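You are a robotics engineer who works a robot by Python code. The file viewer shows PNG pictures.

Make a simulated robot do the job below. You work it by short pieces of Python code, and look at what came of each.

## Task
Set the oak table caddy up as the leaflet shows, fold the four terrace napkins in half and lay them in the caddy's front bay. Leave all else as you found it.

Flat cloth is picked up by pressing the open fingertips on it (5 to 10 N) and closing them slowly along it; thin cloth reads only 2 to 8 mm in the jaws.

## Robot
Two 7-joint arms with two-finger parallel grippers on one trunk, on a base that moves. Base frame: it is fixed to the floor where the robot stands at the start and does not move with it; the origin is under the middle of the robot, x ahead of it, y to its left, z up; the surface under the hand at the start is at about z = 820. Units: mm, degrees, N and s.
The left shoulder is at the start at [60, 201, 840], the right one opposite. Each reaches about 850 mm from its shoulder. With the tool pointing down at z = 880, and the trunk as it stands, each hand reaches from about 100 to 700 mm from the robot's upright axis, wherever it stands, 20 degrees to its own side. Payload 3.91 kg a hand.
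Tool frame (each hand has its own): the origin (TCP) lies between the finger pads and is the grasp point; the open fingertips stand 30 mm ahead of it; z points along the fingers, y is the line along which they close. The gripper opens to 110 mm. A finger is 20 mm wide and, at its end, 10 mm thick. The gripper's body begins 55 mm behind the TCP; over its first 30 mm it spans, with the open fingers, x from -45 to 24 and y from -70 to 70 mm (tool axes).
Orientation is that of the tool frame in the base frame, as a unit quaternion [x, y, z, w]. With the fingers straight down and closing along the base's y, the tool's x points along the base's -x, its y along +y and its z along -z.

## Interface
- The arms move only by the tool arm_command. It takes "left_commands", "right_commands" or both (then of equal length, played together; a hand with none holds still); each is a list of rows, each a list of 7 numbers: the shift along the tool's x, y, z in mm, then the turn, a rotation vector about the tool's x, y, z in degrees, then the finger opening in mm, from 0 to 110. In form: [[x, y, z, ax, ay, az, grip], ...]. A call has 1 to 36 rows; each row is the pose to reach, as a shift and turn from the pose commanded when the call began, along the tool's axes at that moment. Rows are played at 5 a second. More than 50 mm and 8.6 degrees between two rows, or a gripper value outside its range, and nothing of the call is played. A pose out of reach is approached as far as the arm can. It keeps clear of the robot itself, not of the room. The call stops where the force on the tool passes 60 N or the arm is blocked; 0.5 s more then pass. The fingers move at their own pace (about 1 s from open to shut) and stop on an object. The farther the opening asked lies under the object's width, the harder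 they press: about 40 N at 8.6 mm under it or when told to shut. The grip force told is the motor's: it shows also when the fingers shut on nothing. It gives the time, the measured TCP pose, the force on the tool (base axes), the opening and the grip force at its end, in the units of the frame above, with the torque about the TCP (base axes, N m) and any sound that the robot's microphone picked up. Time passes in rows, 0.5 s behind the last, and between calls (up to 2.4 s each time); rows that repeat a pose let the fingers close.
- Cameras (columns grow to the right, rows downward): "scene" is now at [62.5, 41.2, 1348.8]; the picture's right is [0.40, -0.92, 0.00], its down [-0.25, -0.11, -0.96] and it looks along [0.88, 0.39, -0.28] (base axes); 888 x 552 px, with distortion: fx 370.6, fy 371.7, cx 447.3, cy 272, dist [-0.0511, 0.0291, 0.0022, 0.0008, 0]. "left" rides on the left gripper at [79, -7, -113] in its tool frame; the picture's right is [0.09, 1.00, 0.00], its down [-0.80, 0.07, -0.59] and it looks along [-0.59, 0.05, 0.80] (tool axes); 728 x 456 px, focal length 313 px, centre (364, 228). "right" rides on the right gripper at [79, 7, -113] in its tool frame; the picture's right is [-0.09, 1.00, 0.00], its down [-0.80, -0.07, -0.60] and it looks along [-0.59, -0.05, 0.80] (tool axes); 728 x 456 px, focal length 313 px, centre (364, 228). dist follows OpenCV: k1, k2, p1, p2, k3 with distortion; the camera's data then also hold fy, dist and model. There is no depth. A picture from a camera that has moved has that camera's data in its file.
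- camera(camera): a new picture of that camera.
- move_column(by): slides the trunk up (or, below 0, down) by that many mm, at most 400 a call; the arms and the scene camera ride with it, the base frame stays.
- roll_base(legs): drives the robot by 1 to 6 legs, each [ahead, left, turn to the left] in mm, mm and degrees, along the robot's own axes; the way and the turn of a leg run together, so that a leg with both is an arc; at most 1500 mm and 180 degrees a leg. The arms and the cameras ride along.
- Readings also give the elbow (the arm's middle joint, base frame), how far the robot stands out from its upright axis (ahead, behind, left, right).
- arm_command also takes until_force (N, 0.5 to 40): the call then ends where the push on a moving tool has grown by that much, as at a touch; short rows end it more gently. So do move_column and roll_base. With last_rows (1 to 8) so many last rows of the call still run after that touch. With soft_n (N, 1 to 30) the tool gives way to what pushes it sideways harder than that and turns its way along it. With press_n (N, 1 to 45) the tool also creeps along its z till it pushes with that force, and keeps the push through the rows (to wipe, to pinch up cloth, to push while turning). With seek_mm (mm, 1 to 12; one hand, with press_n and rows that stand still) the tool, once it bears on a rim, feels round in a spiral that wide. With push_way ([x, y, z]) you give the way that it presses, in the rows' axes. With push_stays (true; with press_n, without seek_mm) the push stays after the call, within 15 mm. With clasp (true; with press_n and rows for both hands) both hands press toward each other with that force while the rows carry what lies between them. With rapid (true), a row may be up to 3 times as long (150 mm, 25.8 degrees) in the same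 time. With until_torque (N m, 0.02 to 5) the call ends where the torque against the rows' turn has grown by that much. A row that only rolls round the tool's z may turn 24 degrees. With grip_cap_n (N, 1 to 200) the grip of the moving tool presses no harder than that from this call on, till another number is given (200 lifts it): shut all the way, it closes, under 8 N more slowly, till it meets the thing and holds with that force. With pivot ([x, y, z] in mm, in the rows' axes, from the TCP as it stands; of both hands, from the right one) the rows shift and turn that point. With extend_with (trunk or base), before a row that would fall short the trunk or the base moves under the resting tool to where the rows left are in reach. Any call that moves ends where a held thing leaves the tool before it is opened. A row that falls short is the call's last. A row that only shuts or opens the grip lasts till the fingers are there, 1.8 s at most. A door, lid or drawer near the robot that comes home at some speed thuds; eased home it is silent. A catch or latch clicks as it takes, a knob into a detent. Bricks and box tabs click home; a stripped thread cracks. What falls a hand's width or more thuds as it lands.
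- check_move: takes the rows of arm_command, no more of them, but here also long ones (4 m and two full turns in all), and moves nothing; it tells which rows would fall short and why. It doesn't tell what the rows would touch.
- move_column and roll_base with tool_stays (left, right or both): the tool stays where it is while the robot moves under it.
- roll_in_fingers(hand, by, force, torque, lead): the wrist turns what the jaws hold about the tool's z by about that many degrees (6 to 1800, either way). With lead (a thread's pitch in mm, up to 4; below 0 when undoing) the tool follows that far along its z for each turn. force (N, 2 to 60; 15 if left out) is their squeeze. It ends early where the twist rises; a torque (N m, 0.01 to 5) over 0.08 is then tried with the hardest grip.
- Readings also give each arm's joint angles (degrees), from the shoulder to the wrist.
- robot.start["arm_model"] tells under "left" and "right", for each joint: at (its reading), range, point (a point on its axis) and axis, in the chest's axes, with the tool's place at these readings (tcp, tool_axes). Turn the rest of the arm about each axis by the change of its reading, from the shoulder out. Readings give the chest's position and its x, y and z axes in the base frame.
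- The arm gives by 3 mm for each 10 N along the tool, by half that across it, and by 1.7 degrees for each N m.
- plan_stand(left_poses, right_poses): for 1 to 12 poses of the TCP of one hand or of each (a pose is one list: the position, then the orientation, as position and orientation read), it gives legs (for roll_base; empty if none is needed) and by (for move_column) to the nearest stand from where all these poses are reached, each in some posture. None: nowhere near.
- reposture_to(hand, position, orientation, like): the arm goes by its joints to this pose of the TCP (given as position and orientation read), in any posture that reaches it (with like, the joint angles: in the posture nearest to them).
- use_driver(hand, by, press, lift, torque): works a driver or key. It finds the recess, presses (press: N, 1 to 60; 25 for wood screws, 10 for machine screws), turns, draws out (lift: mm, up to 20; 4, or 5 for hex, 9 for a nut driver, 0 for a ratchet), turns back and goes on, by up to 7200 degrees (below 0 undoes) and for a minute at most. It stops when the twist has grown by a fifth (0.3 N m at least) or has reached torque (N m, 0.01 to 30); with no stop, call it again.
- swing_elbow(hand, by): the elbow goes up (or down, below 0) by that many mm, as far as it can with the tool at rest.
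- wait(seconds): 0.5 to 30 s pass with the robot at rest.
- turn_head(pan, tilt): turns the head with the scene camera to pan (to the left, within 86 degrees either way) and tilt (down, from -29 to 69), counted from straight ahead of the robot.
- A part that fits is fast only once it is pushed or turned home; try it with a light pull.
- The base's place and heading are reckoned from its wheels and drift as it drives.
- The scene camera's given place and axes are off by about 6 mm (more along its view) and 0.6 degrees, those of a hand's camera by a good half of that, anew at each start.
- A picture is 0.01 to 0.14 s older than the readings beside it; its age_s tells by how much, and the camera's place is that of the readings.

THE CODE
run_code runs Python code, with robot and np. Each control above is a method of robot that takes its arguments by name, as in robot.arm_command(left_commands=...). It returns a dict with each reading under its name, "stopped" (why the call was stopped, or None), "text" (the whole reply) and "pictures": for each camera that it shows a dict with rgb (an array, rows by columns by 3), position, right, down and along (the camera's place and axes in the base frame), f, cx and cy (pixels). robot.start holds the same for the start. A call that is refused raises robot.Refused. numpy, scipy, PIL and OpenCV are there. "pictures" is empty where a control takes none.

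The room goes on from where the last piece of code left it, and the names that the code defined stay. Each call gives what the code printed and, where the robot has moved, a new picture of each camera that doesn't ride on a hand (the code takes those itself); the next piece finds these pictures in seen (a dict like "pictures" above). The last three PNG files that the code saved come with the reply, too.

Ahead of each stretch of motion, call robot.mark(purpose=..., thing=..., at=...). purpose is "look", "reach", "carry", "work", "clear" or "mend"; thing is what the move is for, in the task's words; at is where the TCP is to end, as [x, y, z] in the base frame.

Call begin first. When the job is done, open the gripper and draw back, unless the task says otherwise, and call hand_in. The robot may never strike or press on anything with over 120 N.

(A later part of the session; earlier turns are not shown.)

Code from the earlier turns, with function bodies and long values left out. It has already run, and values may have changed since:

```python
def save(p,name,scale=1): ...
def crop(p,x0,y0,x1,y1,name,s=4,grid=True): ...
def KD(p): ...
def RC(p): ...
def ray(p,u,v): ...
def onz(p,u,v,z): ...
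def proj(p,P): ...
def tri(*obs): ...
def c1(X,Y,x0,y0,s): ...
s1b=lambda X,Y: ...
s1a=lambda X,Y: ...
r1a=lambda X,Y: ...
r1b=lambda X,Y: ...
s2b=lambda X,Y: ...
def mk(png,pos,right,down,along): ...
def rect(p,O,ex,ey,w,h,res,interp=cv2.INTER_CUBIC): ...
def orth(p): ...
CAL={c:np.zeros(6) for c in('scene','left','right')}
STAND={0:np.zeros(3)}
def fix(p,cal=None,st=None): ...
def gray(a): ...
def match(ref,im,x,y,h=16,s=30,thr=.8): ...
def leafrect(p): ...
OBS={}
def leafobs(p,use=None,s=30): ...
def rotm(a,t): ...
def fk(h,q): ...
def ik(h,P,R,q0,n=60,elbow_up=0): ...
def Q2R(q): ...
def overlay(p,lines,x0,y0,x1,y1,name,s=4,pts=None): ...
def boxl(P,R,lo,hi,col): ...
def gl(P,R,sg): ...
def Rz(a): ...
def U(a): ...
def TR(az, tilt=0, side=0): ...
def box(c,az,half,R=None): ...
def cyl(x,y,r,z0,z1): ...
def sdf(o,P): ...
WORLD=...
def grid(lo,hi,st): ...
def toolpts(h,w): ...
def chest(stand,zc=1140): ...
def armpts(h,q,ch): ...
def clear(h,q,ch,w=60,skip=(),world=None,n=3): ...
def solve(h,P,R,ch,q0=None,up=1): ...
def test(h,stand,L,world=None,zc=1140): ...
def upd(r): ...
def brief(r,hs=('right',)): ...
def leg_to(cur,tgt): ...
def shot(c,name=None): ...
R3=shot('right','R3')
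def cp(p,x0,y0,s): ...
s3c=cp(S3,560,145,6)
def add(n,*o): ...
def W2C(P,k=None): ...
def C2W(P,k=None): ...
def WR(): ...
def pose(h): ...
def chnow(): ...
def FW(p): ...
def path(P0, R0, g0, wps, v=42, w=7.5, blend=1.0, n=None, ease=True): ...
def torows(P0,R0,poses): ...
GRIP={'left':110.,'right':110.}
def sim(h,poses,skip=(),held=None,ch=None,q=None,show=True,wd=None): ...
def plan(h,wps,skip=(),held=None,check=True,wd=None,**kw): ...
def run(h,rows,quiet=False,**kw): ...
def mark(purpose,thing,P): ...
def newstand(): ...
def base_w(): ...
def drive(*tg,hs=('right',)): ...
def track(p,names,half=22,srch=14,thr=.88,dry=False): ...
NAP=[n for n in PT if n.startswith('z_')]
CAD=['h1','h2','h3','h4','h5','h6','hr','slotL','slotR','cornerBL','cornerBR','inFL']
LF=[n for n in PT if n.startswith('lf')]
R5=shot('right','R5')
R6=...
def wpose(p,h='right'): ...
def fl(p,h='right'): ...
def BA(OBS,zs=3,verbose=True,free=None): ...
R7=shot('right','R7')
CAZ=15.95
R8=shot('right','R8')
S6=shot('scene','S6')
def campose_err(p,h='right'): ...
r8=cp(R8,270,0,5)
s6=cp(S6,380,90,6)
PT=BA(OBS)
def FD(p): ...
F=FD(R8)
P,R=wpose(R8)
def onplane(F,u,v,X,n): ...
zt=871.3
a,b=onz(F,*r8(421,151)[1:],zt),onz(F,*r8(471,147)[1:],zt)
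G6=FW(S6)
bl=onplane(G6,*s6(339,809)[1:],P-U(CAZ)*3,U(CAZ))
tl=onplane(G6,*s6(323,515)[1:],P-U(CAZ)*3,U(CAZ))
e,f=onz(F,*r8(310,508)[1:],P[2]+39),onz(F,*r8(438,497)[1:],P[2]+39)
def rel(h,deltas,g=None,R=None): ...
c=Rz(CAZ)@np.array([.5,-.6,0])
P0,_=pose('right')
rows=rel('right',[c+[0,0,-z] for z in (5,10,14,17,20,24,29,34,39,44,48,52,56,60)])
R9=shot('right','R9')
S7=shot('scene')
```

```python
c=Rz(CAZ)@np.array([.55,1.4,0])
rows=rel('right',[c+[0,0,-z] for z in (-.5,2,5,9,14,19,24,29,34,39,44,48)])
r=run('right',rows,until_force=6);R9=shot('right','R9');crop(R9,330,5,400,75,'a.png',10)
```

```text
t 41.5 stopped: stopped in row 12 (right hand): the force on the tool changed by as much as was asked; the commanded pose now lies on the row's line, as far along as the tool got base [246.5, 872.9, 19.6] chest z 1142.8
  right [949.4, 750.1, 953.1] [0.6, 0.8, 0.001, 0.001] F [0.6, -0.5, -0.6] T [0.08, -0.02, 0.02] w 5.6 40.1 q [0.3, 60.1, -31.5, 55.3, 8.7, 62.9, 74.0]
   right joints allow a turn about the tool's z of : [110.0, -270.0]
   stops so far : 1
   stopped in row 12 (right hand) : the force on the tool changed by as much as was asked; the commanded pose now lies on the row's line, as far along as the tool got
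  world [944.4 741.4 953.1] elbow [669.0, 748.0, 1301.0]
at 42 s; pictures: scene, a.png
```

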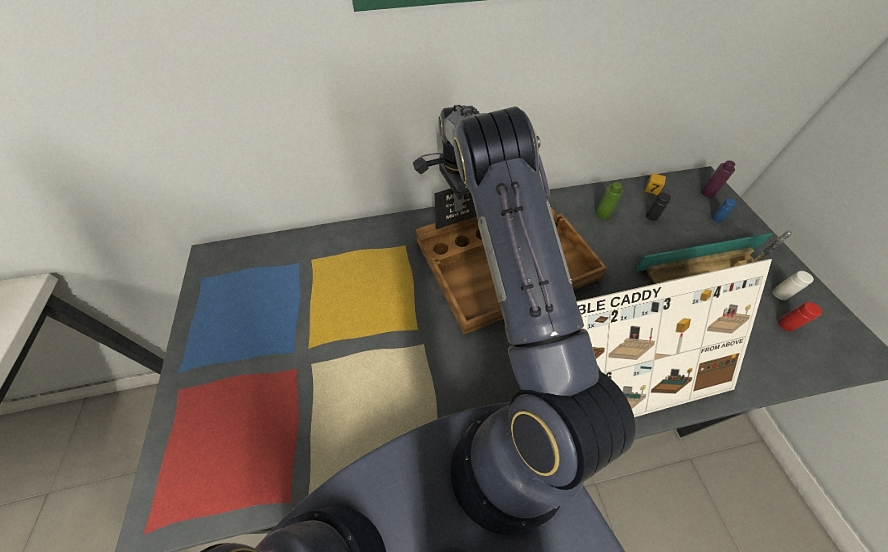

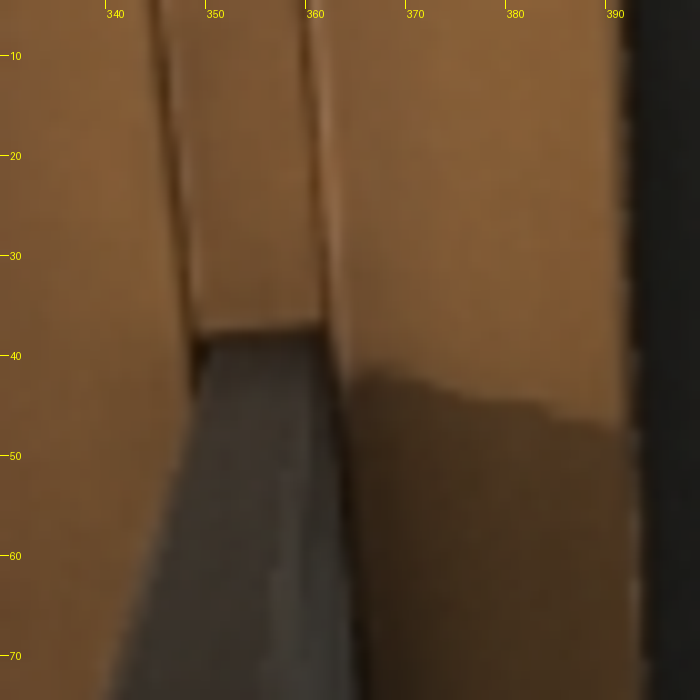

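```python
WORLD['card']=box([944.6,741,911],CAZ,[3,60,81])
WORLD.update(table=box([718,635,800],4.2,[345,795,20]),cube=box([1049,119,840],-34,[20,20,20]),divider=box([771,126,860],3.1,[4,179,31]),rod=cyl(716,32,6,820,983),black=cyl(942,172,18,818,896),blue=cyl(908,-13,16,818,885),white=cyl(648,-29,20,818,896),red=cyl(569,13,20,818,896))
def toolpts(h,w):
    sg=1 if h=='right' else -1
    d=dict(body=np.vstack([grid([-45,-62,-110],[24,62,-55],10),grid([-20,-w/2-15,-75],[24,w/2+15,-50],10)]),cam=grid([64,7*sg-15,-140],[102,7*sg+15,-102],10))
    f=np.vstack([grid([-10,w/2,5],[10,w/2+10,30],5),grid([-10,w/2,-50],[10,w/2+15,5],5)])
    d['fing']=np.vstack([f,f*[1,-1,1]]);return d
LB=[('rodpick',[716,32,965],TR(-30,12),30,['rod']),('rodplace',[1006,527,1020],TR(20,15),30,[]),('rodplace',[1006,527,965],TR(20,15),30,[]),('cubepick',[1042,124,866],TR(-34,30),60,['cube']),('cubeplace',[1000,525,1040],TR(16,30),60,[]),
('red',[569,13,882],TR(-40,25),60,['red']),('h3',[908,677,892],TR(30,25),50,[]),('white',[648,-29,882],TR(-40,35),60,['white']),('black',[942,172,882],TR(-10,30),60,['black']),('h2',[892,734,892],TR(35,30),50,[]),('blue',[908,-13,876],TR(-25,30),50,['blue']),('purple',[1013,-46,905],TR(-25,35),60,['purple']),('green',[965,312,905],TR(5,30),60,['green']),
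('h1',[875,791,892],TR(40,35),50,[]),('h1up',[875,791,950],TR(40,35),50,[]),('h6',[957,503,887],TR(20,30),40,[]),('divpick',[773,96,895],TR(-87,0),30,['divider']),('divplace',[888,610,897],TR(-74,0),30,[])]
test('right',(222,425,20),LB,zc=1143)
test('right',(220,450,20),LB,zc=1143)
```

```text
stand (222, 425, 20) shoulder [ 347.7  256.2 1143.1]
rodpick   [ 26  23 -29 107  -3  25   1] err 0 [(31, 'body', 'rod'), (55, 'fing', 'divider'), (56, 'wrist', 'rod')]
rodplace  [ -4  90  -1   4 -20  87   0] err 117 [(4, 'upper', 'leaflet'), (46, 'fore', 'leaflet'), (54, 'fing', 'tier')]
rodplace  [ -3  93  -1   4 -19  80   1] err 91 [(-11, 'upper', 'leaflet'), (19, 'fing', 'caddy'), (23, 'fing', 'tier')]
cubepick  [ 24  74 -17  34 -23  38  42] err 0 [(13, 'cam', 'black'), (15, 'fing', 'table'), (26, 'upper', 'leaflet')]
cubeplace [-10  65 -13  41 -16  46  14] err 0 [(100, 'upper', 'leaflet'), (124, 'fing', 'card'), (140, 'fing', 'tier')]
red       [  89   28   20  134 -162   26  144] err 1 [(29, 'body', 'red'), (30, 'fing', 'table'), (47, 'fing', 'white')]
h3        [-18  85 -10  36 -17  41  16] err 0 [(9, 'fing', 'caddy'), (12, 'fing', 'tier'), (25, 'fing', 'card')]
white     [  82   33   19  123 -162   30  146] err 2 [(12, 'fing', 'rack'), (23, 'body', 'red'), (24, 'body', 'rod')]
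black     [ 20  54 -16  78 -29  11  27] err 0 [(29, 'body', 'black'), (31, 'fing', 'table'), (43, 'cam', 'divider')]
h2        [-21  89  -8  31 -20  38  16] err 0 [(8, 'fing', 'tier'), (9, 'fing', 'caddy'), (16, 'fing', 'card')]
blue      [ 40  52 -11  72 -17  13  12] err 0 [(22, 'cam', 'divider'), (25, 'fing', 'table'), (34, 'body', 'blue')]
purple    [ 41  65 -11  37  -8  30   4] err 0 [(17, 'body', 'purple'), (41, 'wrist', 'purple'), (48, 'cam', 'blue')]
green     [  8  57 -14  74 -24  16  19] err 0 [(17, 'body', 'green'), (42, 'wrist', 'green'), (54, 'fing', 'table')]
h1        [-23  96  -5  21 -23  38  14] err 0 [(6, 'fing', 'tier'), (7, 'upper', 'leaflet'), (10, 'fing', 'caddy')]
h1up      [-26  89  -6  25 -21  41  14] err 0 [(13, 'fing', 'card'), (35, 'body', 'card'), (44, 'upper', 'leaflet')]
h6        [ -5  70 -12  61 -23  21  18] err 0 [(4, 'fing', 'caddy'), (17, 'fing', 'tier'), (36, 'fing', 'table')]
divpick   [ 24  42 -25  91   1  37  65] err 0 [(10, 'body', 'rod'), (12, 'fing', 'rack'), (41, 'wrist', 'rod')]
divplace  [-13  93 -16  11  -3  81 108] err 0 [(4, 'upper', 'leaflet'), (15, 'fing', 'caddy'), (32, 'fore', 'leaflet')]
stand (220, 450, 20) shoulder [ 345.7  281.2 1143.1]
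rodpick   [ 30  24 -29 103   1  27  -6] err 0 [(31, 'body', 'rod'), (55, 'fing', 'divider'), (56, 'wrist', 'rod')]
rodplace  [ -3  86  -1   4 -19  84   0] err 65 [(16, 'upper', 'leaflet'), (61, 'fore', 'leaflet'), (74, 'fing', 'tier')]
rodplace  [ -1  88  -1   4 -19  76   1] err 29 [(5, 'upper', 'leaflet'), (44, 'fing', 'tier'), (51, 'fore', 'leaflet')]
cubepick  [ 26  75 -17  30 -21  39  38] err 0 [(13, 'cam', 'black'), (15, 'fing', 'table'), (19, 'upper', 'leaflet')]
cubeplace [ -8  63 -14  45 -15  44  12] err 0 [(105, 'upper', 'leaflet'), (124, 'fing', 'card'), (140, 'fing', 'tier')]
red       [  96   29   26  130 -158   22  136] err 0 [(29, 'body', 'red'), (31, 'fing', 'table'), (47, 'fing', 'white')]
h3        [-17  81 -11  43 -17  37  14] err 0 [(9, 'fing', 'caddy'), (12, 'fing', 'tier'), (25, 'fing', 'card')]
white     [  87   34   22  119 -162   26  142] err 1 [(12, 'fing', 'rack'), (23, 'body', 'red'), (24, 'body', 'rod')]
black     [ 24  53 -13  77 -25  11  20] err 0 [(29, 'body', 'black'), (31, 'fing', 'table'), (43, 'cam', 'divider')]
h2        [-20  85  -9  39 -19  33  15] err 0 [(8, 'fing', 'tier'), (9, 'fing', 'caddy'), (16, 'fing', 'card')]
blue      [ 44  52  -9  68 -12  15   5] err 0 [(22, 'cam', 'divider'), (25, 'fing', 'table'), (34, 'body', 'blue')]
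purple    [ 44  68 -10  29  -5  34   0] err 0 [(17, 'body', 'purple'), (41, 'wrist', 'purple'), (48, 'cam', 'blue')]
green     [ 12  56 -12  73 -22  16  14] err 0 [(17, 'body', 'green'), (42, 'wrist', 'green'), (54, 'fing', 'table')]
h1        [-23  90  -7  33 -22  31  15] err 0 [(6, 'fing', 'tier'), (10, 'fing', 'caddy'), (13, 'fing', 'card')]
h1up      [-25  83  -8  36 -20  35  14] err 0 [(13, 'fing', 'card'), (35, 'body', 'card'), (54, 'fing', 'tier')]
h6        [ -3  68 -12  63 -23  20  15] err 0 [(4, 'fing', 'caddy'), (17, 'fing', 'tier'), (36, 'fing', 'table')]
divpick   [ 27  42 -24  88   2  38  62] err 0 [(10, 'body', 'rod'), (12, 'fing', 'rack'), (41, 'wrist', 'rod')]
divplace  [-13  86 -18  24  -2  74 106] err 0 [(15, 'fing', 'caddy'), (32, 'upper', 'leaflet'), (37, 'body', 'card')]
at 42 s; pictures: none, as the robot has not moved
```

```python
P0,R0=pose('right')
mark("clear","menu card",[720,490,1160])
rows=rel('right',[[0,0,0]],g=26.)
GRIP['right']=26.
rows+=plan('right',[(P0+[0,0,85],None,26,32),(P0+[-40,-40,150],TR(-66,5),30),([720,490,1160],TR(-30,28),36)],skip=['card'],blend=.8)
r=run('right',rows)
if r['stopped'] is None:
    mark("reach","steel rod",[696,68,1160])
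    b=base_w()
    drive([168,850,b[2]],[220,450,b[2]])
```

```text
right 14 rows; ik err 0.2 q end [-19 -14 -47 111 -48  48  39] min j4 54 min|j6| 48 [(26, 0, 'body', 'card'), (51, 0, 'wrist', 'card'), (69, 0, 'fing', 'tier'), (78, 0, 'cam', 'card'), (84, 0, 'upper', 'leaflet'), (86, 0, 'fing', 'caddy')]
  check: every row is in reach
t 45.8 stopped: None base [246.5, 872.9, 19.6] chest z 1142.9
  right [726.5, 498.9, 1162.1] [0.249, 0.938, -0.065, 0.233] F [-1.0, -1.0, -1.0] T [0.11, -0.21, 0.07] w 34.4 0.0 q [-16.7, -13.4, -45.1, 110.5, -46.7, 47.7, 37.9]
   right joints allow a turn about the tool's z of : [140.0, -230.0]
   stops so far : 1
  world [ 721.1  490.6 1162.1] elbow [348.0, 554.0, 1444.0]
[[ -75.   10.    0.]
 [ -85. -394.    0.]]
t 49.3 stopped: None base [230.0, 463.4, 19.6] chest z 1142.9
  right [705.5, 86.9, 1161.7] [0.25, 0.938, -0.065, 0.232] F [-1.1, -1.3, -1.0] T [0.15, -0.22, 0.09] w 34.4 0.1 q [-16.6, -13.4, -44.9, 110.6, -46.8, 47.7, 38.1]
   stops so far : 1
base world [224.5 456.   19.5]
at 49 s; pictures: scene
```

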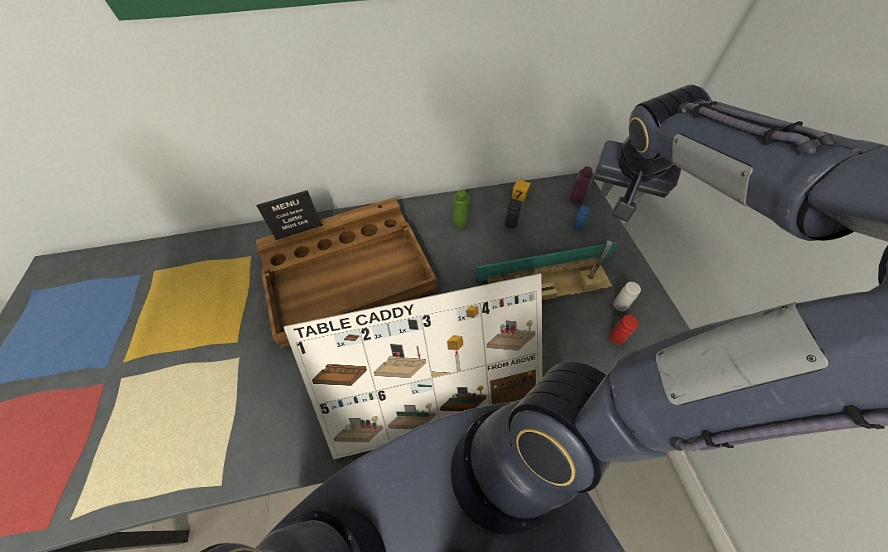

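```python
S8=shot('scene','S8');R10=shot('right','R10')
print(track(S8,NAP+[c for c in CAD if not c.startswith('slot')]+LF))
PT=BA(OBS);print(base_w())
pts=[(PT[n],'cyan') for n in PT if not n.startswith('lf')]
overlay(FD(S8),[],440,155,660,355,'a.png',5,pts)
overlay(FD(R10),[],0,0,728,330,'b.png',2,pts)
```

```text
[('z_cr2', [0.3, -0.7, 0.0]), ('z_cr1', [0.3, -2.8, 0.0]), ('z_cr3', [0.6, -2.2, 0.0]), ('z_cr4', [0.2, -3.7, 0.0]), ('z_ye1', [1.4, -1.9, 0.0]), ('z_ye2', [2.7, -2.2, 0.0]), ('z_ye3', [-0.2, -2.1, 0.0]), ('z_ye4', [1.3, -2.7, 0.0]), ('z_re1', [-0.4, -3.0, 0.0]), ('z_re3', [0.9, -2.5, 0.0]), ('z_bl3', [2.6, -5.5, 0.0]), ('h1', [1.1, -2.2, 0.0]), ('h2', [1.6, -2.5, 0.0]), ('h3', [0.9, -1.9, 0.0]), ('h4', [1.8, -1.1, 0.0]), ('h5', [1.2, -2.8, 0.0]), ('h6', [0.2, -2.7, 0.0]), ('hr', [1.3, -2.8, 0.0]), ('cornerBL', [0.8, -2.4, 0.0]), ('lf3', [0.7, -3.0, 0.8]), ('lf4', [0.6, -3.0, 0.5]), ('lf5', [0.6, -2.8, 0.6]), ('lf6', [0.6, -3.3, 0.6]), ('lf8', [0.7, -3.0, 0.8]), ('lf9', [0.7, -3.0, 0.7]), ('lf10', [0.6, -3.0, 0.5]), ('lf11', [0.6, -3.0, 0.6]), ('lf12', [0.5, -3.4, 0.3]), ('lf13', [0.7, -3.4, 0.7]), ('lf14', [0.4, -4.8, -0.1]), ('lf16', [0.4, -2.7, 0.3]), ('lf17', [0.7, -2.7, 0.8]), ('lf18', [0.5, -3.6, 0.3]), ('lf22', [0.6, -2.9, 0.6]), ('lf23', [0.6, -2.1, 0.8]), ('lf24', [0.8, -2.3, 1.0]), ('lf25', [0.6, -3.0, 0.6]), ('lf31', [0.6, -2.9, 0.5]), ('lf32', [0.7, -2.1, 0.9]), ('lf36', [1.0, -2.1, 1.5]), ('lf38', [0.7, -2.9, 0.8]), ('lf29', [0.4, -2.4, 0.3]), ('lf30', [0.6, -2.5, 0.7])]
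{'scene': [-2.58, 2.69, -4.91, -0.01, 0.55, 0.51], 'left': [2.5, 0.03, -2.77, 0.02, 0.23, -0.08], 'right': [-0.65, -0.26, 6.52, -0.2, 0.23, -0.26]} {2: [-4.5, -7.09, -0.11], 3: [-5.89, -4.47, -0.11]} ztab 820.4
rms [0.22, 0.27, 0.27, 0.38, 0.27, 0.25, 0.29, 0.45, 0.21, 0.33, 0.5, 0.16, 0.29, 0.34, 0.26, 0.28, 0.15] tips [ 1.7 -1.3 -0.1 -0.5 -1.8  0.8]
bad [('s', 'z_cr1', [0.3, 2.0])]
[np.float64(224.11350659969267), np.float64(458.9295487162414), np.float64(19.493595089091134)]
at 49 s; pictures: a.png, b.png
```

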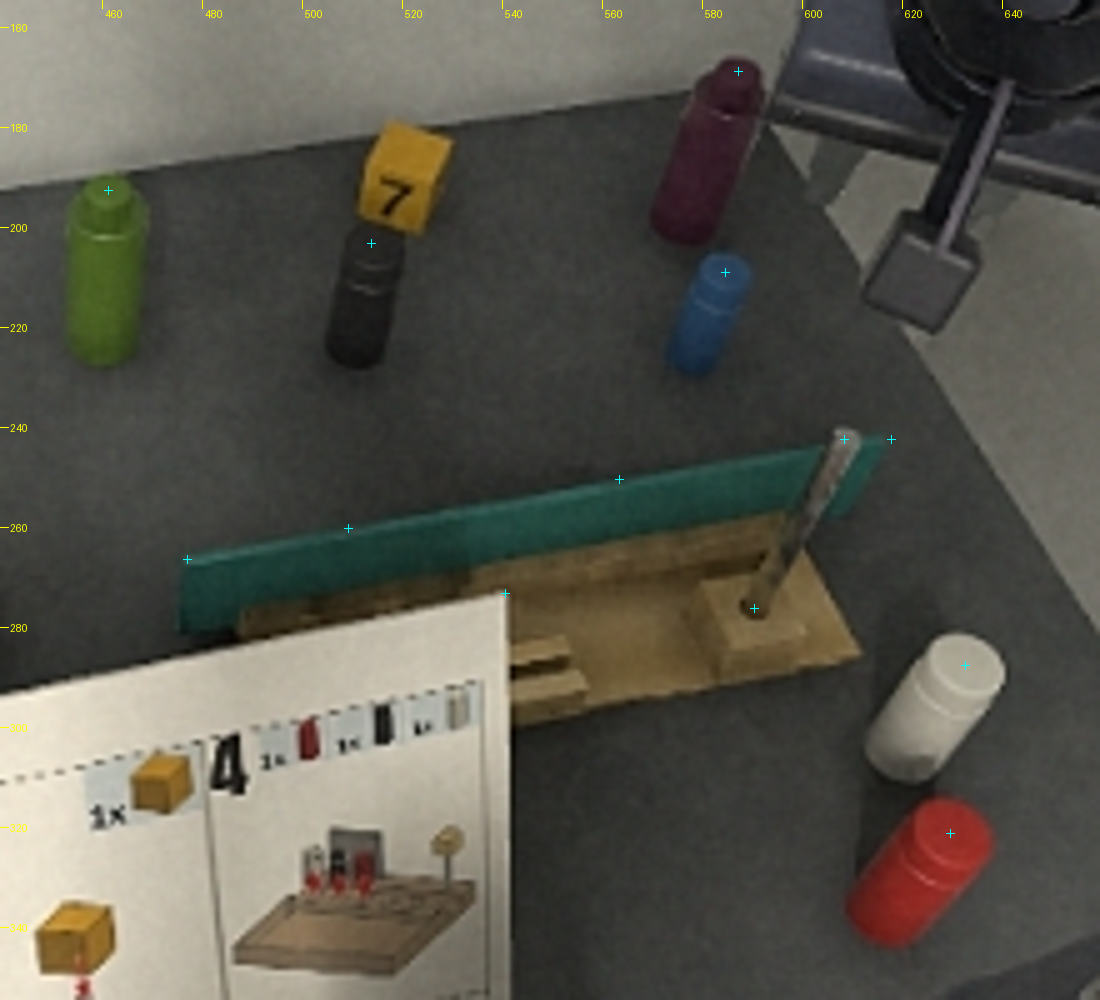

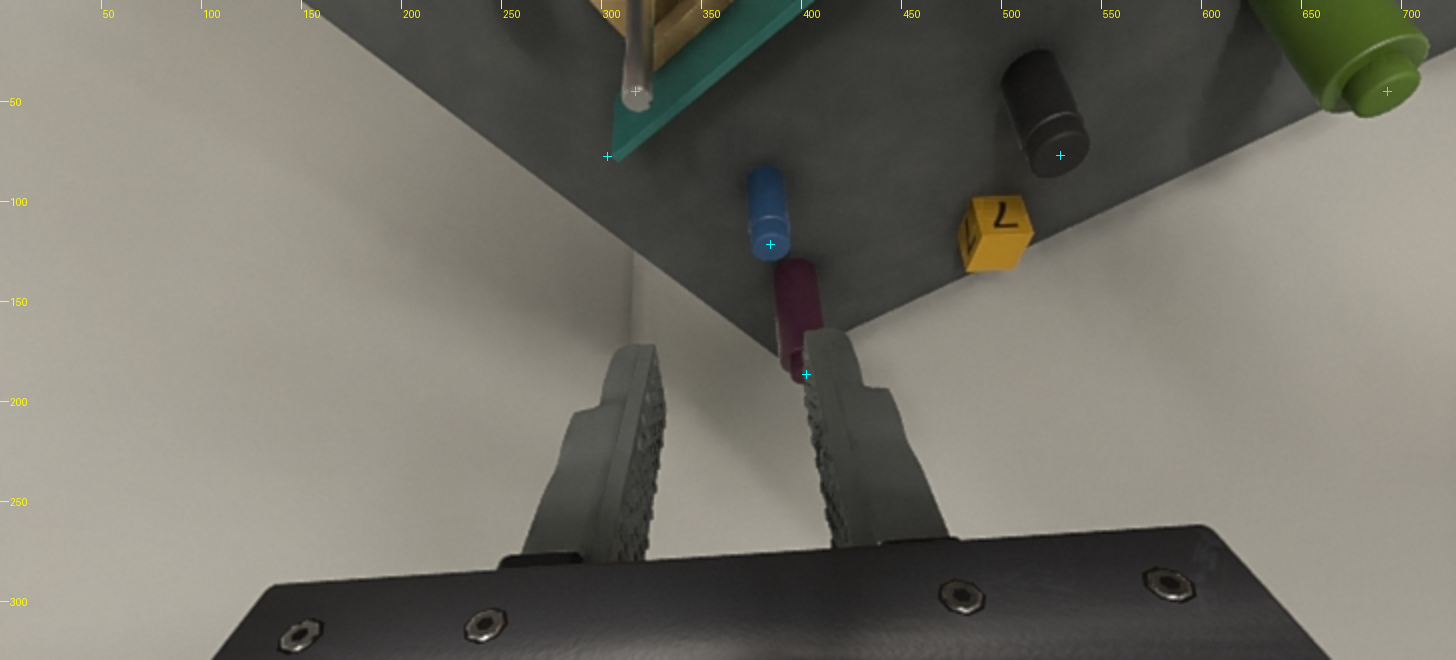

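```python
crop(R10,285,0,415,140,'a.png',8);crop(R10,465,15,565,145,'b.png',8);crop(S8,495,170,545,235,'c.png',14)
```

```text
at 49 s; pictures: a.png, b.png, c.png
```

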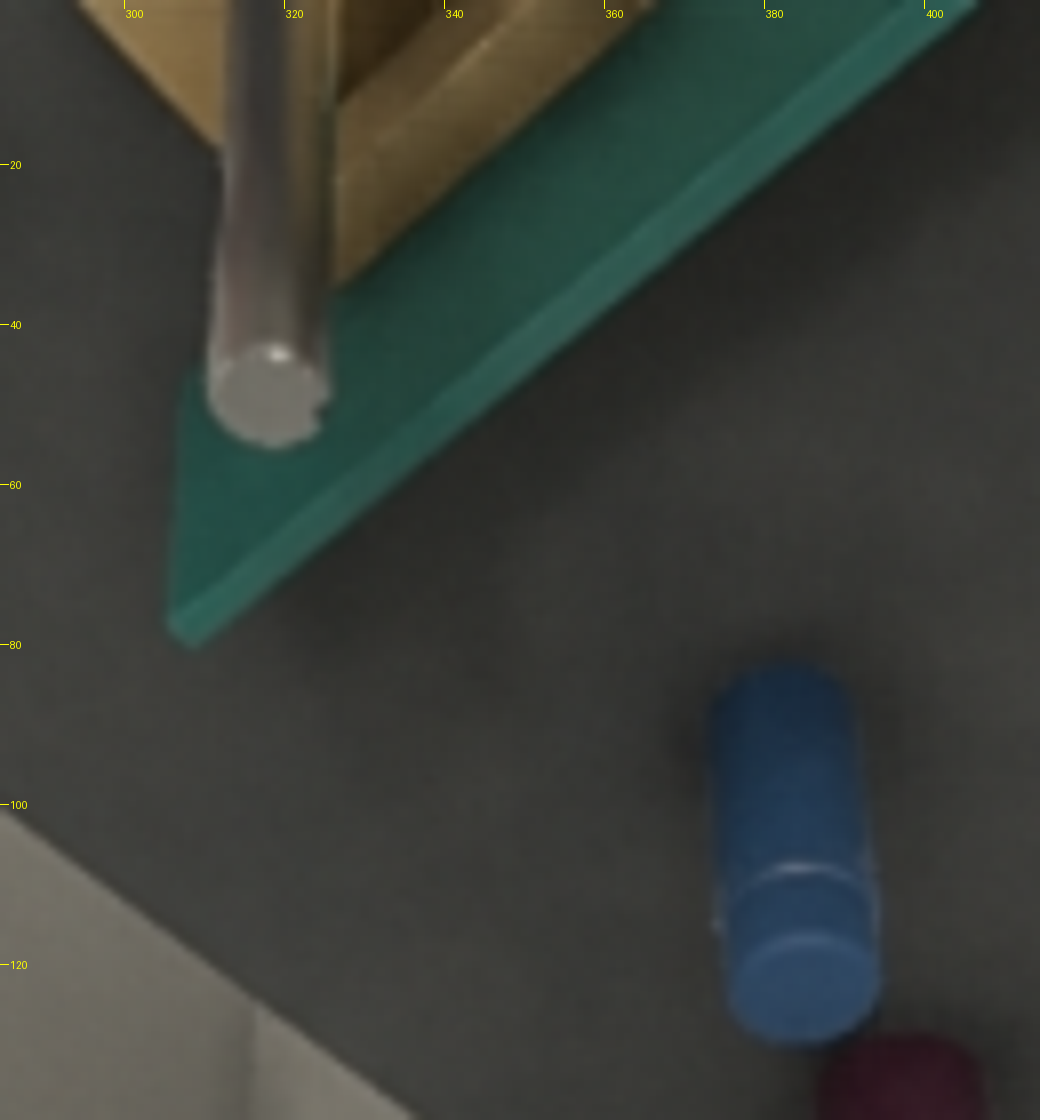

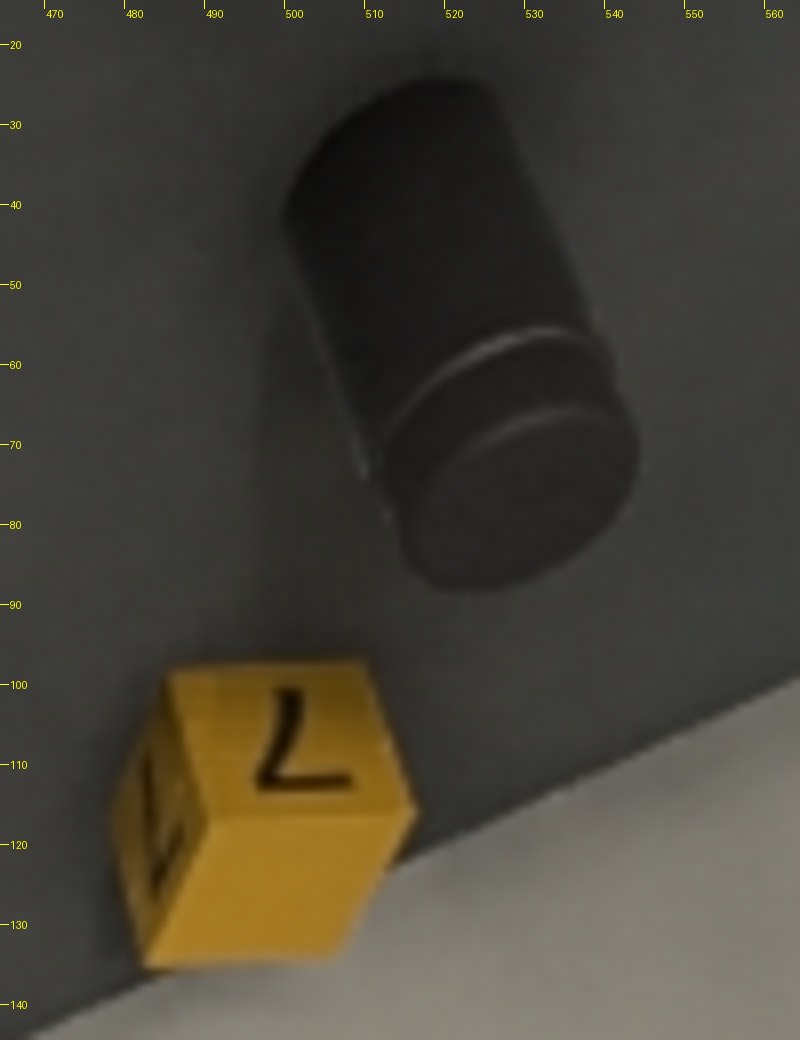

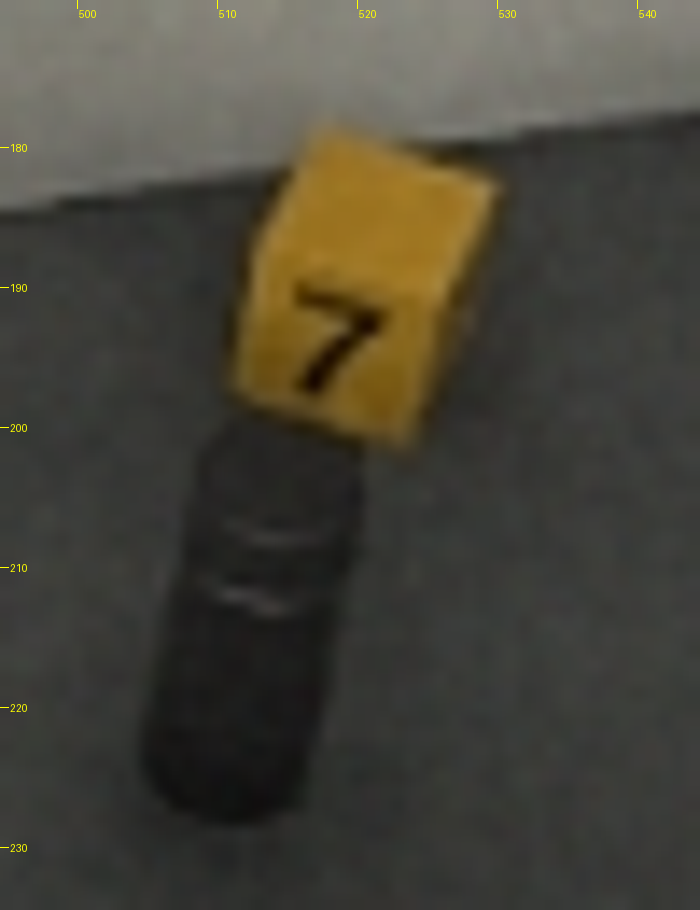

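```python
ra=cp(R10,285,0,8);rb=cp(R10,465,15,8);sc_=cp(S8,495,170,14);s8=cp(S8,440,155,5)
add('rodtop',ra(269,399),s8(847,437));add('rodbot',s8(754,607));add('blue',ra(803,987),s8(725,271));add('black',rb(527,500));add('green',s8(108,190));add('purple',s8(738,71));add('red',s8(950,833));add('white',s8(965,666))
OBS['divTR']=[s1a(766,577),s2b(1000,267),ra(180,637),s8(888,439),r1b(90,674)];add('divTL',s8(186,559))
add('cuFR',rb(207,820),sc_(442,304),s1a(553,254));add('cuFL',rb(418,812),sc_(251,256),s1a(514,218));add('cuBL',rb(336,957),sc_(320,123),s1a(558,205),s3c(199,149));add('cuBR',rb(143,968),sc_(503,184),s1a(599,239),s3c(280,169))
add('z_cuFR',rb(167,667),sc_(411,451));add('z_cuFL',rb(366,658),sc_(229,394))
PT=BA(OBS)
for n in ['rodtop','rodbot','blue','black','green','purple','red','white','divTL','divTR','cuFR','cuFL','cuBL','cuBR','z_cuFR','z_cuFL','hr']: print(n,PT[n])
F=FD(R10);print('rod dia',np.linalg.norm(onz(F,*ra(207,400)[1:],983)-onz(F,*ra(331,392)[1:],983)))
```

```text
{'scene': [-2.36, 2.34, -5.32, -0.03, 0.56, 0.53], 'left': [2.3, 0.22, -3.39, 0.04, 0.23, -0.06], 'right': [-0.64, -0.29, 5.72, -0.15, 0.24, -0.25]} {2: [-4.85, -7.42, -0.11], 3: [-6.7, -4.08, -0.14]} ztab 821.4
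rms [0.21, 0.29, 0.28, 0.38, 0.27, 0.25, 0.3, 0.45, 0.22, 0.35, 0.5, 0.16, 0.3, 0.38, 0.27, 0.28, 0.26, 0.23] tips [ 1.7 -1.3 -0.2 -0.6 -1.8  0.9]
bad [('s', 'z_cr1', [0.3, 2.0]), ('r', 'green', [-0.2, 2.1])]
rodtop [717.2  32.3 983.9]
rodbot [716.6  31.9 855.8]
blue [905.8 -12.5 887.7]
black [940.6 173.3 897.2]
green [962.4 311.4 933. ]
purple [1010.5  -44.4  932.3]
red [569.   13.2 898.4]
white [647.8 -28.7 898.3]
divTL [761.8 304.6 884.9]
divTR [785.6 -51.8 887.9]
cuFR [1017.7  113.   862.6]
cuFL [1042.5  146.8  860.9]
cuBL [1076.4  124.4  860.1]
cuBR [1052.9   91.   861.6]
z_cuFR [1017.6  113.4  821.5]
z_cuFL [1039.7  146.9  821.4]
hr [1006.1  527.6  872. ]
rod dia 12.392798626514603
at 49 s; pictures: none, as the robot has not moved
```

```python
def gp(X,R,pz=10): return np.array(X,float)-R[:,2]*pz
Rr=TR(-33,28);Gr=gp([717,32.1,940],Rr)
test('right',tuple(base_w()),[('pick',Gr,Rr,30,['rod']),('place',gp([1006,527.6,1000],TR(20,28)),TR(20,28),12,[]),('place',gp([1006,527.6,945],TR(20,28)),TR(20,28),12,[])],zc=1143)
mark("reach","steel rod",Gr)
rows=plan('right',[(Gr-Rr[:,2]*110+[0,0,15],Rr,36),(Gr-Rr[:,2]*50,Rr,36)],blend=.8)
run('right',rows);R11=shot('right','R11')
overlay(FW(R11),fl(R11)+[(np.array([PT['rodbot'],PT['rodtop']]),'cyan')],260,0,470,280,'a.png',4)
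```

```text
stand (np.float64(223.30300237981675), np.float64(459.3204748019288), np.float64(19.45890387485541)) shoulder [ 347.4  289.4 1143.1]
pick      [ 30  24 -29 115 -45  -2  43] err 0 [(19, 'body', 'rod'), (44, 'fing', 'divider'), (45, 'wrist', 'rod')]
place     [ -6  65 -12  45 -12  44   5] err 0 [(94, 'upper', 'leaflet'), (109, 'fing', 'tier'), (125, 'body', 'card')]
place     [ -4  70 -12  46 -13  38   6] err 0 [(54, 'fing', 'tier'), (71, 'fing', 'caddy'), (77, 'upper', 'leaflet')]
right 6 rows; ik err 0.1 q end [ 18  16 -39 120 -14   4  11] min j4 113 min|j6| 4 [(12, 5, 'fing', 'rod'), (69, 5, 'body', 'rod'), (77, 5, 'fing', 'white'), (88, 4, 'cam', 'leaflet'), (90, 5, 'fing', 'divider'), (95, 5, 'wrist', 'rod')]
  check: every row is in reach
t 51.1 stopped: None base [230.0, 463.3, 19.6] chest z 1142.9
  right [701.1, 52.2, 992.8] [0.272, 0.931, -0.067, 0.233] F [-0.7, -1.2, -1.0] T [0.14, -0.19, 0.08] w 34.4 0.2 q [19.6, 15.2, -37.1, 119.6, -10.8, 3.7, 7.3]
   right joints allow a turn about the tool's z of : [250.0, -240.0]
   stops so far : 1
  world [693.4  47.  992.8] elbow [478.0, 189.0, 1439.0]
at 51 s; pictures: scene, a.png
```

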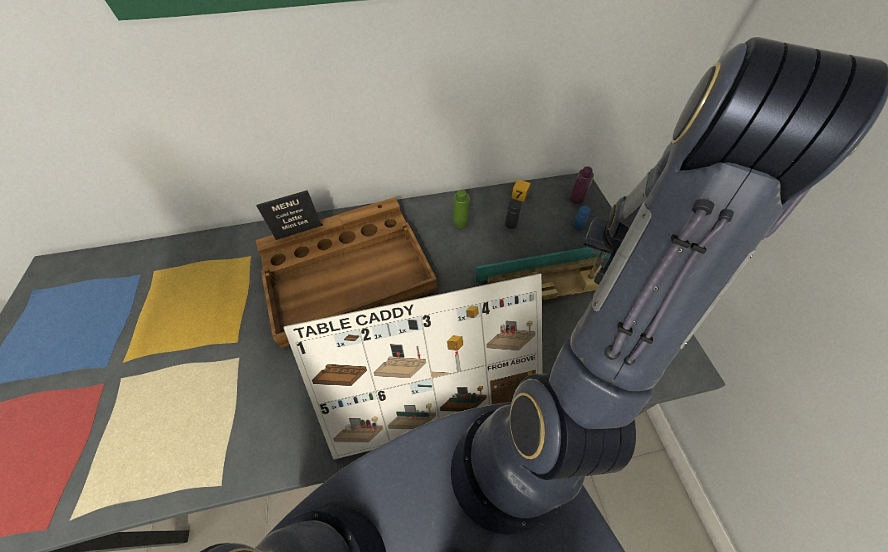

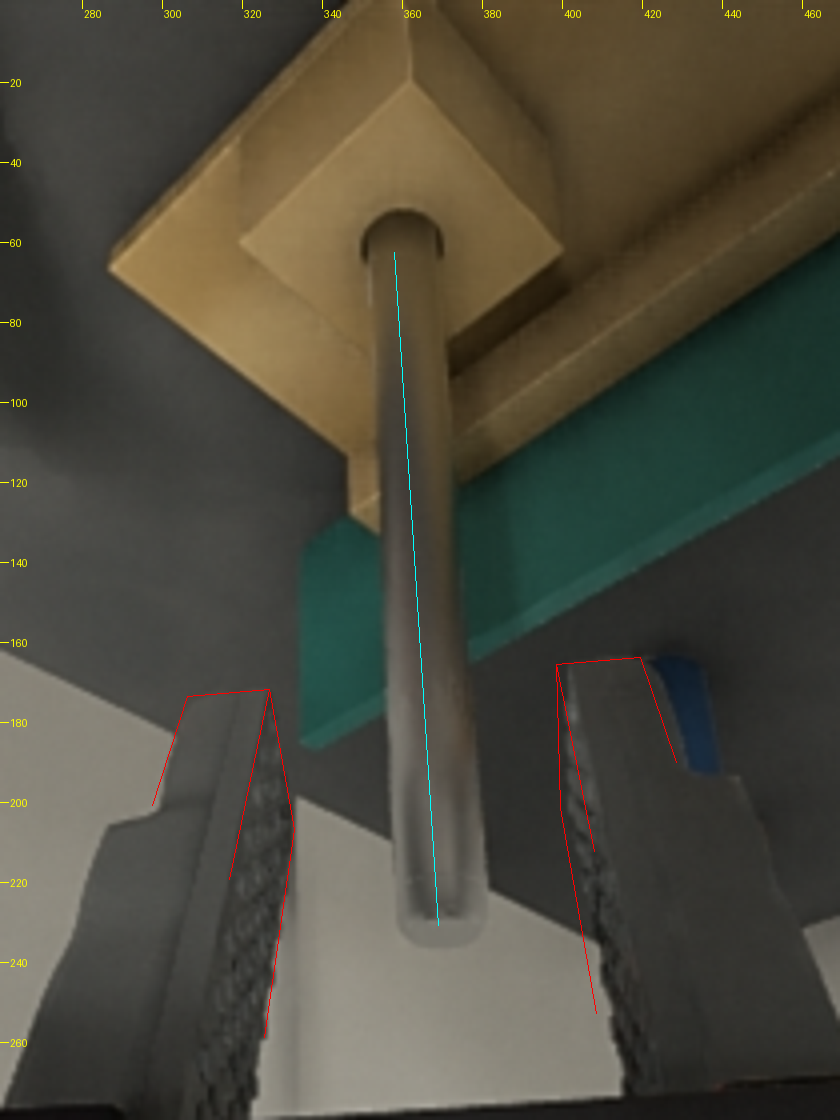

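```python
r11=cp(R11,260,0,4)
add('rodtop',r11(442,927));add('rodbot',r11(403,248));add('divTR',r11(309,742))
PT=BA(OBS,verbose=False);print(PT['rodtop'],PT['rodbot'])
X=PT['rodbot']+(PT['rodtop']-PT['rodbot'])*(940-PT['rodbot'][2])/(PT['rodtop'][2]-PT['rodbot'][2])
Gr=gp(X,Rr)
rows=plan('right',[(Gr,Rr,28)],skip=['rod'],v=22)
rows+=[rows[-1][:6]+[0.]]
run('right',rows);R12=shot('right','R12')
overlay(FW(R12),fl(R12)+[(np.array([PT['rodbot'],PT['rodtop']]),'cyan')],260,0,470,280,'a.png',3)
```

```text
[716.9  32.3 984.5] [717.2  32.1 855.3]
right 4 rows; ik err 0.1 q end [ 31  24 -27 115  -9  -1   7] min j4 115 min|j6| 1 [(19, 3, 'body', 'rod'), (44, 3, 'fing', 'divider'), (45, 3, 'wrist', 'rod'), (54, 3, 'fing', 'white'), (65, 3, 'fing', 'rack'), (92, 0, 'cam', 'leaflet')]
  check: every row is in reach
t 52.7 stopped: None base [230.0, 463.3, 19.6] chest z 1142.9
  right [721.3, 41.4, 949.3] [0.276, 0.931, -0.068, 0.23] F [-1.2, -1.3, -1.0] T [0.13, -0.15, 0.08] w 10.6 40.1 q [30.5, 24.0, -27.4, 115.0, -9.2, -0.9, 7.3]
   right joints allow a turn about the tool's z of : [260.0, -270.0]
   stops so far : 1
  world [713.5  35.7 949.3] elbow [522.0, 171.0, 1409.0]
at 53 s; pictures: scene, a.png
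```

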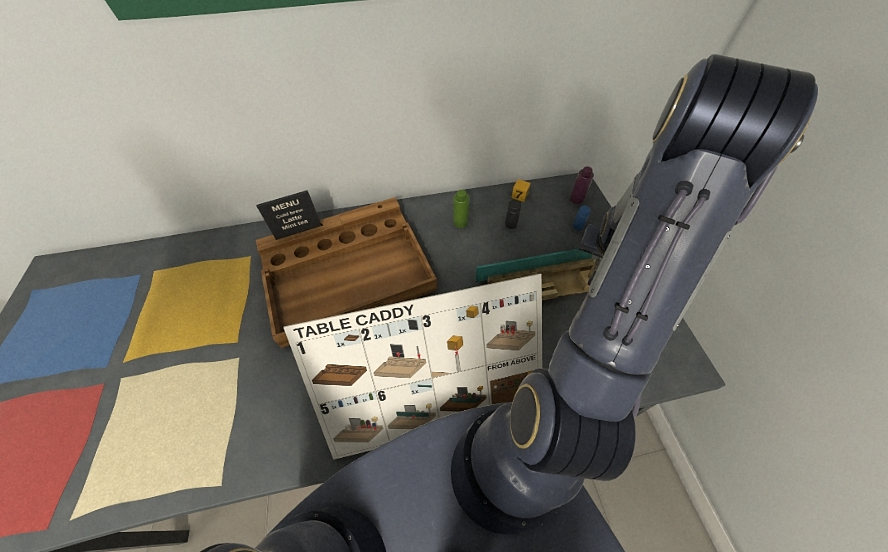

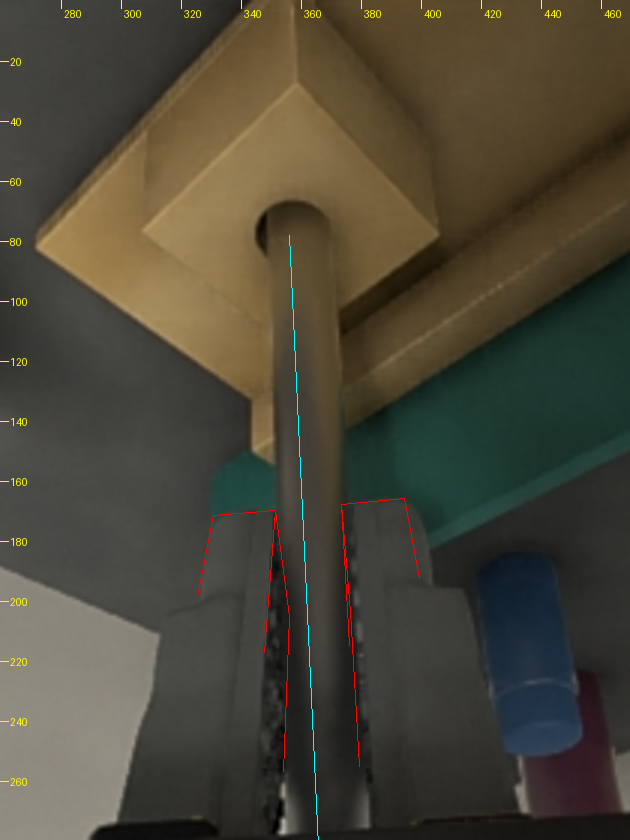

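```python
P0,R0=pose('right')
def inhand(X,P,R): return R.T@(np.array(X,float)-P)
rod_b=inhand([717.2,32.1,826],P0,R0);rod_ax=R0.T@np.array([0,0,1.]);print(rod_b,rod_ax*100)
rod_b[1]=.8;rod_ax[1]=0;rod_ax/=np.linalg.norm(rod_ax)
tl=np.degrees(np.arctan2(-rod_ax[0],-rod_ax[2]));print('tilt',tl)
Rp=TR(20,tl);WORLD.pop('rod')
held=np.array([rod_b+rod_ax*t for t in np.linspace(0,158,12)])
Hv=np.r_[PT['hr'][:2],872+15]-Rp@rod_b
mark("carry","steel rod",Hv)
rows=plan('right',[(P0+[0,0,50],None,0,20),(P0+[40,60,125],TR(-25,tl),0),(Hv+[-25,-55,55],Rp,0),(Hv+[0,0,18],Rp,0,30),(Hv,Rp,0,18)],held=held,skip=['rack'],blend=.9)
run('right',rows);R13=shot('right','R13');S9=shot('scene','S9');crop(R13,290,0,430,140,'a.png',7);crop(S9,340,130,460,250,'b.png',7)
```

```text
[ 52.9  -1.  111.5] [-46.6   0.  -88.5]
tilt 27.747855393094213
right 21 rows; ik err 0.1 q end [ -7  66 -15  44  -9  44   4] min j4 44 min|j6| 1 [(16, 0, 'held', 'table'), (18, 20, 'held', 'tier'), (35, 20, 'held', 'caddy'), (39, 3, 'held', 'divider'), (49, 12, 'held', 'green'), (55, 0, 'fing', 'divider')]
  check: every row is in reach
t 57.6 stopped: None base [230.0, 463.3, 19.6] chest z 1142.9
  right [1008.8, 531.2, 1008.4] [-0.171, 0.955, 0.04, 0.237] F [-1.0, -1.0, -1.3] T [0.13, -0.21, 0.04] w 10.6 39.7 q [-7.0, 65.1, -14.0, 44.5, -10.0, 43.8, 3.9]
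   right joints allow a turn about the tool's z of : [190.0, -190.0]
   stops so far : 1
  world [1002.3  524.8 1008.4] elbow [644.0, 382.0, 1290.0]
at 58 s; pictures: scene, a.png, b.png
```

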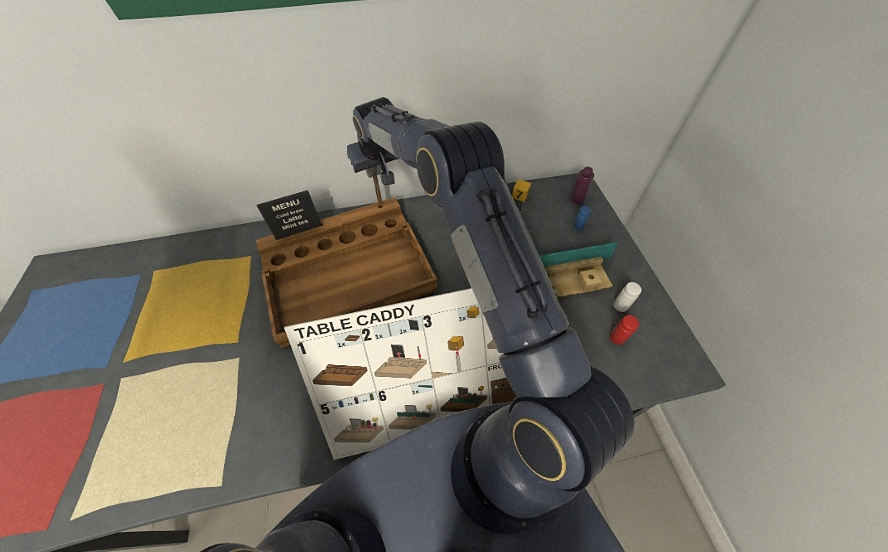

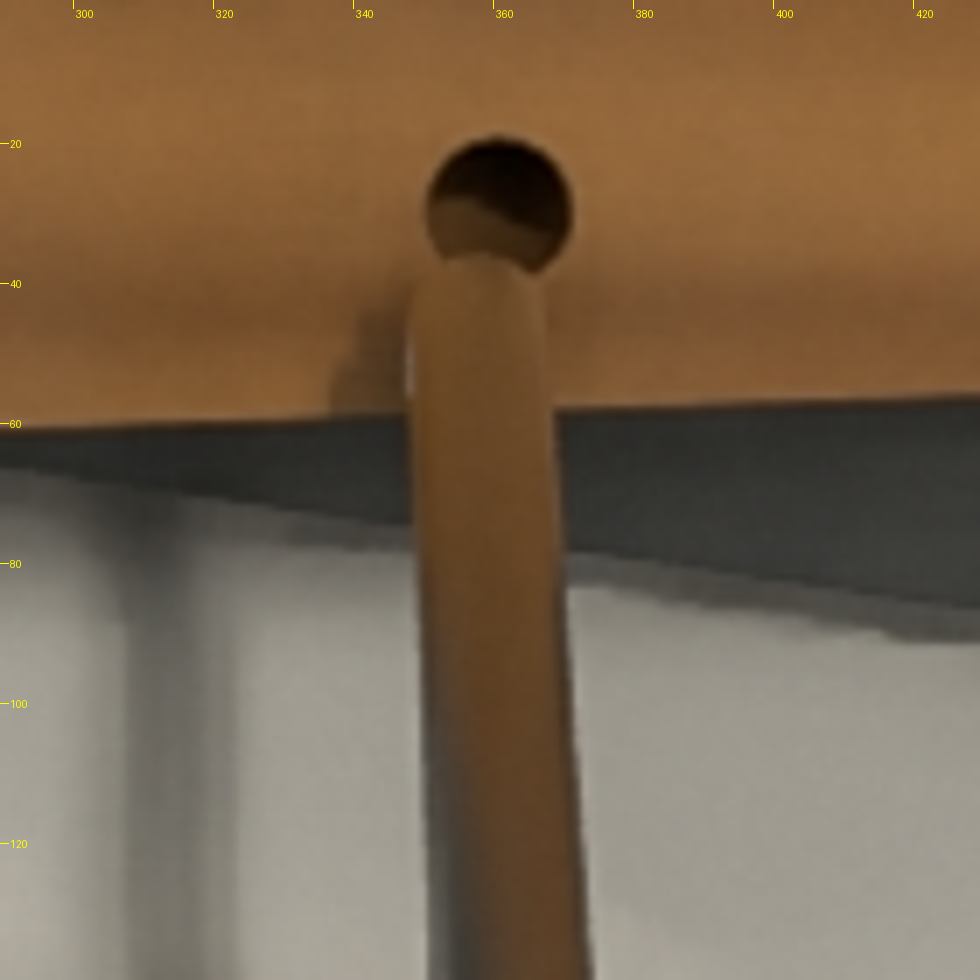

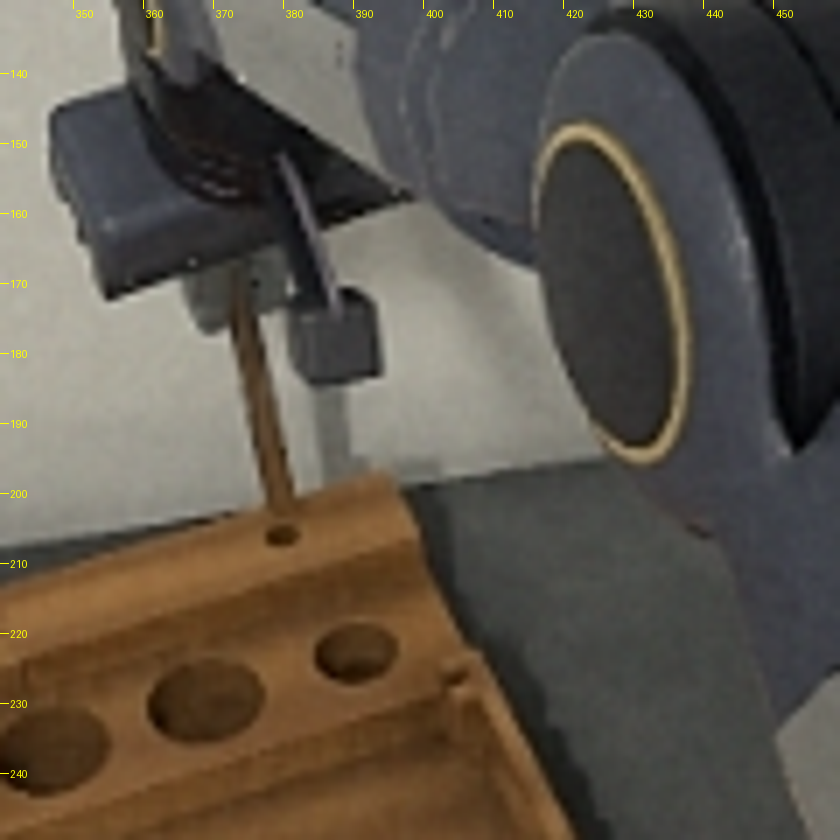

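```python
r13=cp(R13,290,0,7);s9=cp(S9,340,130,7)
add('hr',r13(500,209),s9(283,535));add('h6',s9(356,653));add('h5',s9(206,701))
PT=BA(OBS);print(PT['hr'],PT['h6'])
def circ(F,pix,z):
    X=np.array([onz(F,u,v,z)[:2] for u,v in pix]);A=np.c_[2*X,np.ones(len(X))];s=np.linalg.lstsq(A,(X**2).sum(1),rcond=None)[0];return s[:2],np.sqrt(s[2]+s[:2]@s[:2])
F=FD(R13);P,R=wpose(R13)
hz=PT['hr'][2]
hc,hr_=circ(F,[r13(*a)[1:] for a in [(500,135),(426,212),(574,212),(448,158),(553,158),(443,260),(553,262)]],hz);print('hole',hc,hr_)
bw=P+R@rod_b;print('rod bottom predicted',bw)
for z in (bw[2]-4,bw[2]-2,bw[2],bw[2]+2,bw[2]+4):
    c,rr=circ(F,[r13(*a)[1:] for a in [(484,251),(411,322),(544,315),(440,266),(527,270)]],z);print(z,c,rr,'rel pred',(Rz(-20)@np.r_[c-bw[:2],0])[:2],'rel hole',(Rz(-20)@np.r_[c-hc,0])[:2])
print('axis',R@rod_ax*1000)
```

```text
{'scene': [-2.37, 2.41, -5.45, -0.03, 0.58, 0.54], 'left': [2.28, 0.14, -3.64, 0.04, 0.22, -0.05], 'right': [-0.68, -0.35, 5.53, -0.13, 0.22, -0.24]} {2: [-5.21, -7.42, -0.12], 3: [-6.66, -4.52, -0.15]} ztab 821.6
rms [0.21, 0.3, 0.29, 0.38, 0.27, 0.25, 0.31, 0.45, 0.22, 0.35, 0.5, 0.16, 0.3, 0.39, 0.27, 0.28, 0.23, 0.28, 0.23, 0.07, 0.04] tips [ 1.7 -1.2 -0.2 -0.6 -1.7  0.9]
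bad [('s', 'z_cr1', [0.3, 2.0]), ('r', 'green', [-0.2, 2.0])]
[1005.6  527.9  872.4] [956.9 503.4 854.4]
hole [1005.9  528. ] 6.591527019292893
rod bottom predicted [1007.1  526.6  885.1]
881.1050641343165 [1010.2  526.8] 5.900613736277705 rel pred [ 2.9 -0.8] rel hole [ 3.6 -2.5]
883.1050641343165 [1008.9  526.4] 5.837512326470826 rel pred [ 1.6 -0.8] rel hole [ 2.2 -2.5]
885.1050641343165 [1007.6  526. ] 5.774410916748848 rel pred [ 0.3 -0.7] rel hole [ 0.9 -2.4]
887.1050641343165 [1006.3  525.6] 5.71130950689037 rel pred [-1.1 -0.6] rel hole [-0.4 -2.3]
889.1050641343165 [1005.1  525.3] 5.648208097179371 rel pred [-2.4 -0.5] rel hole [-1.7 -2.2]
axis [  -2.9    3.9 1000. ]
at 58 s; pictures: none, as the robot has not moved
```

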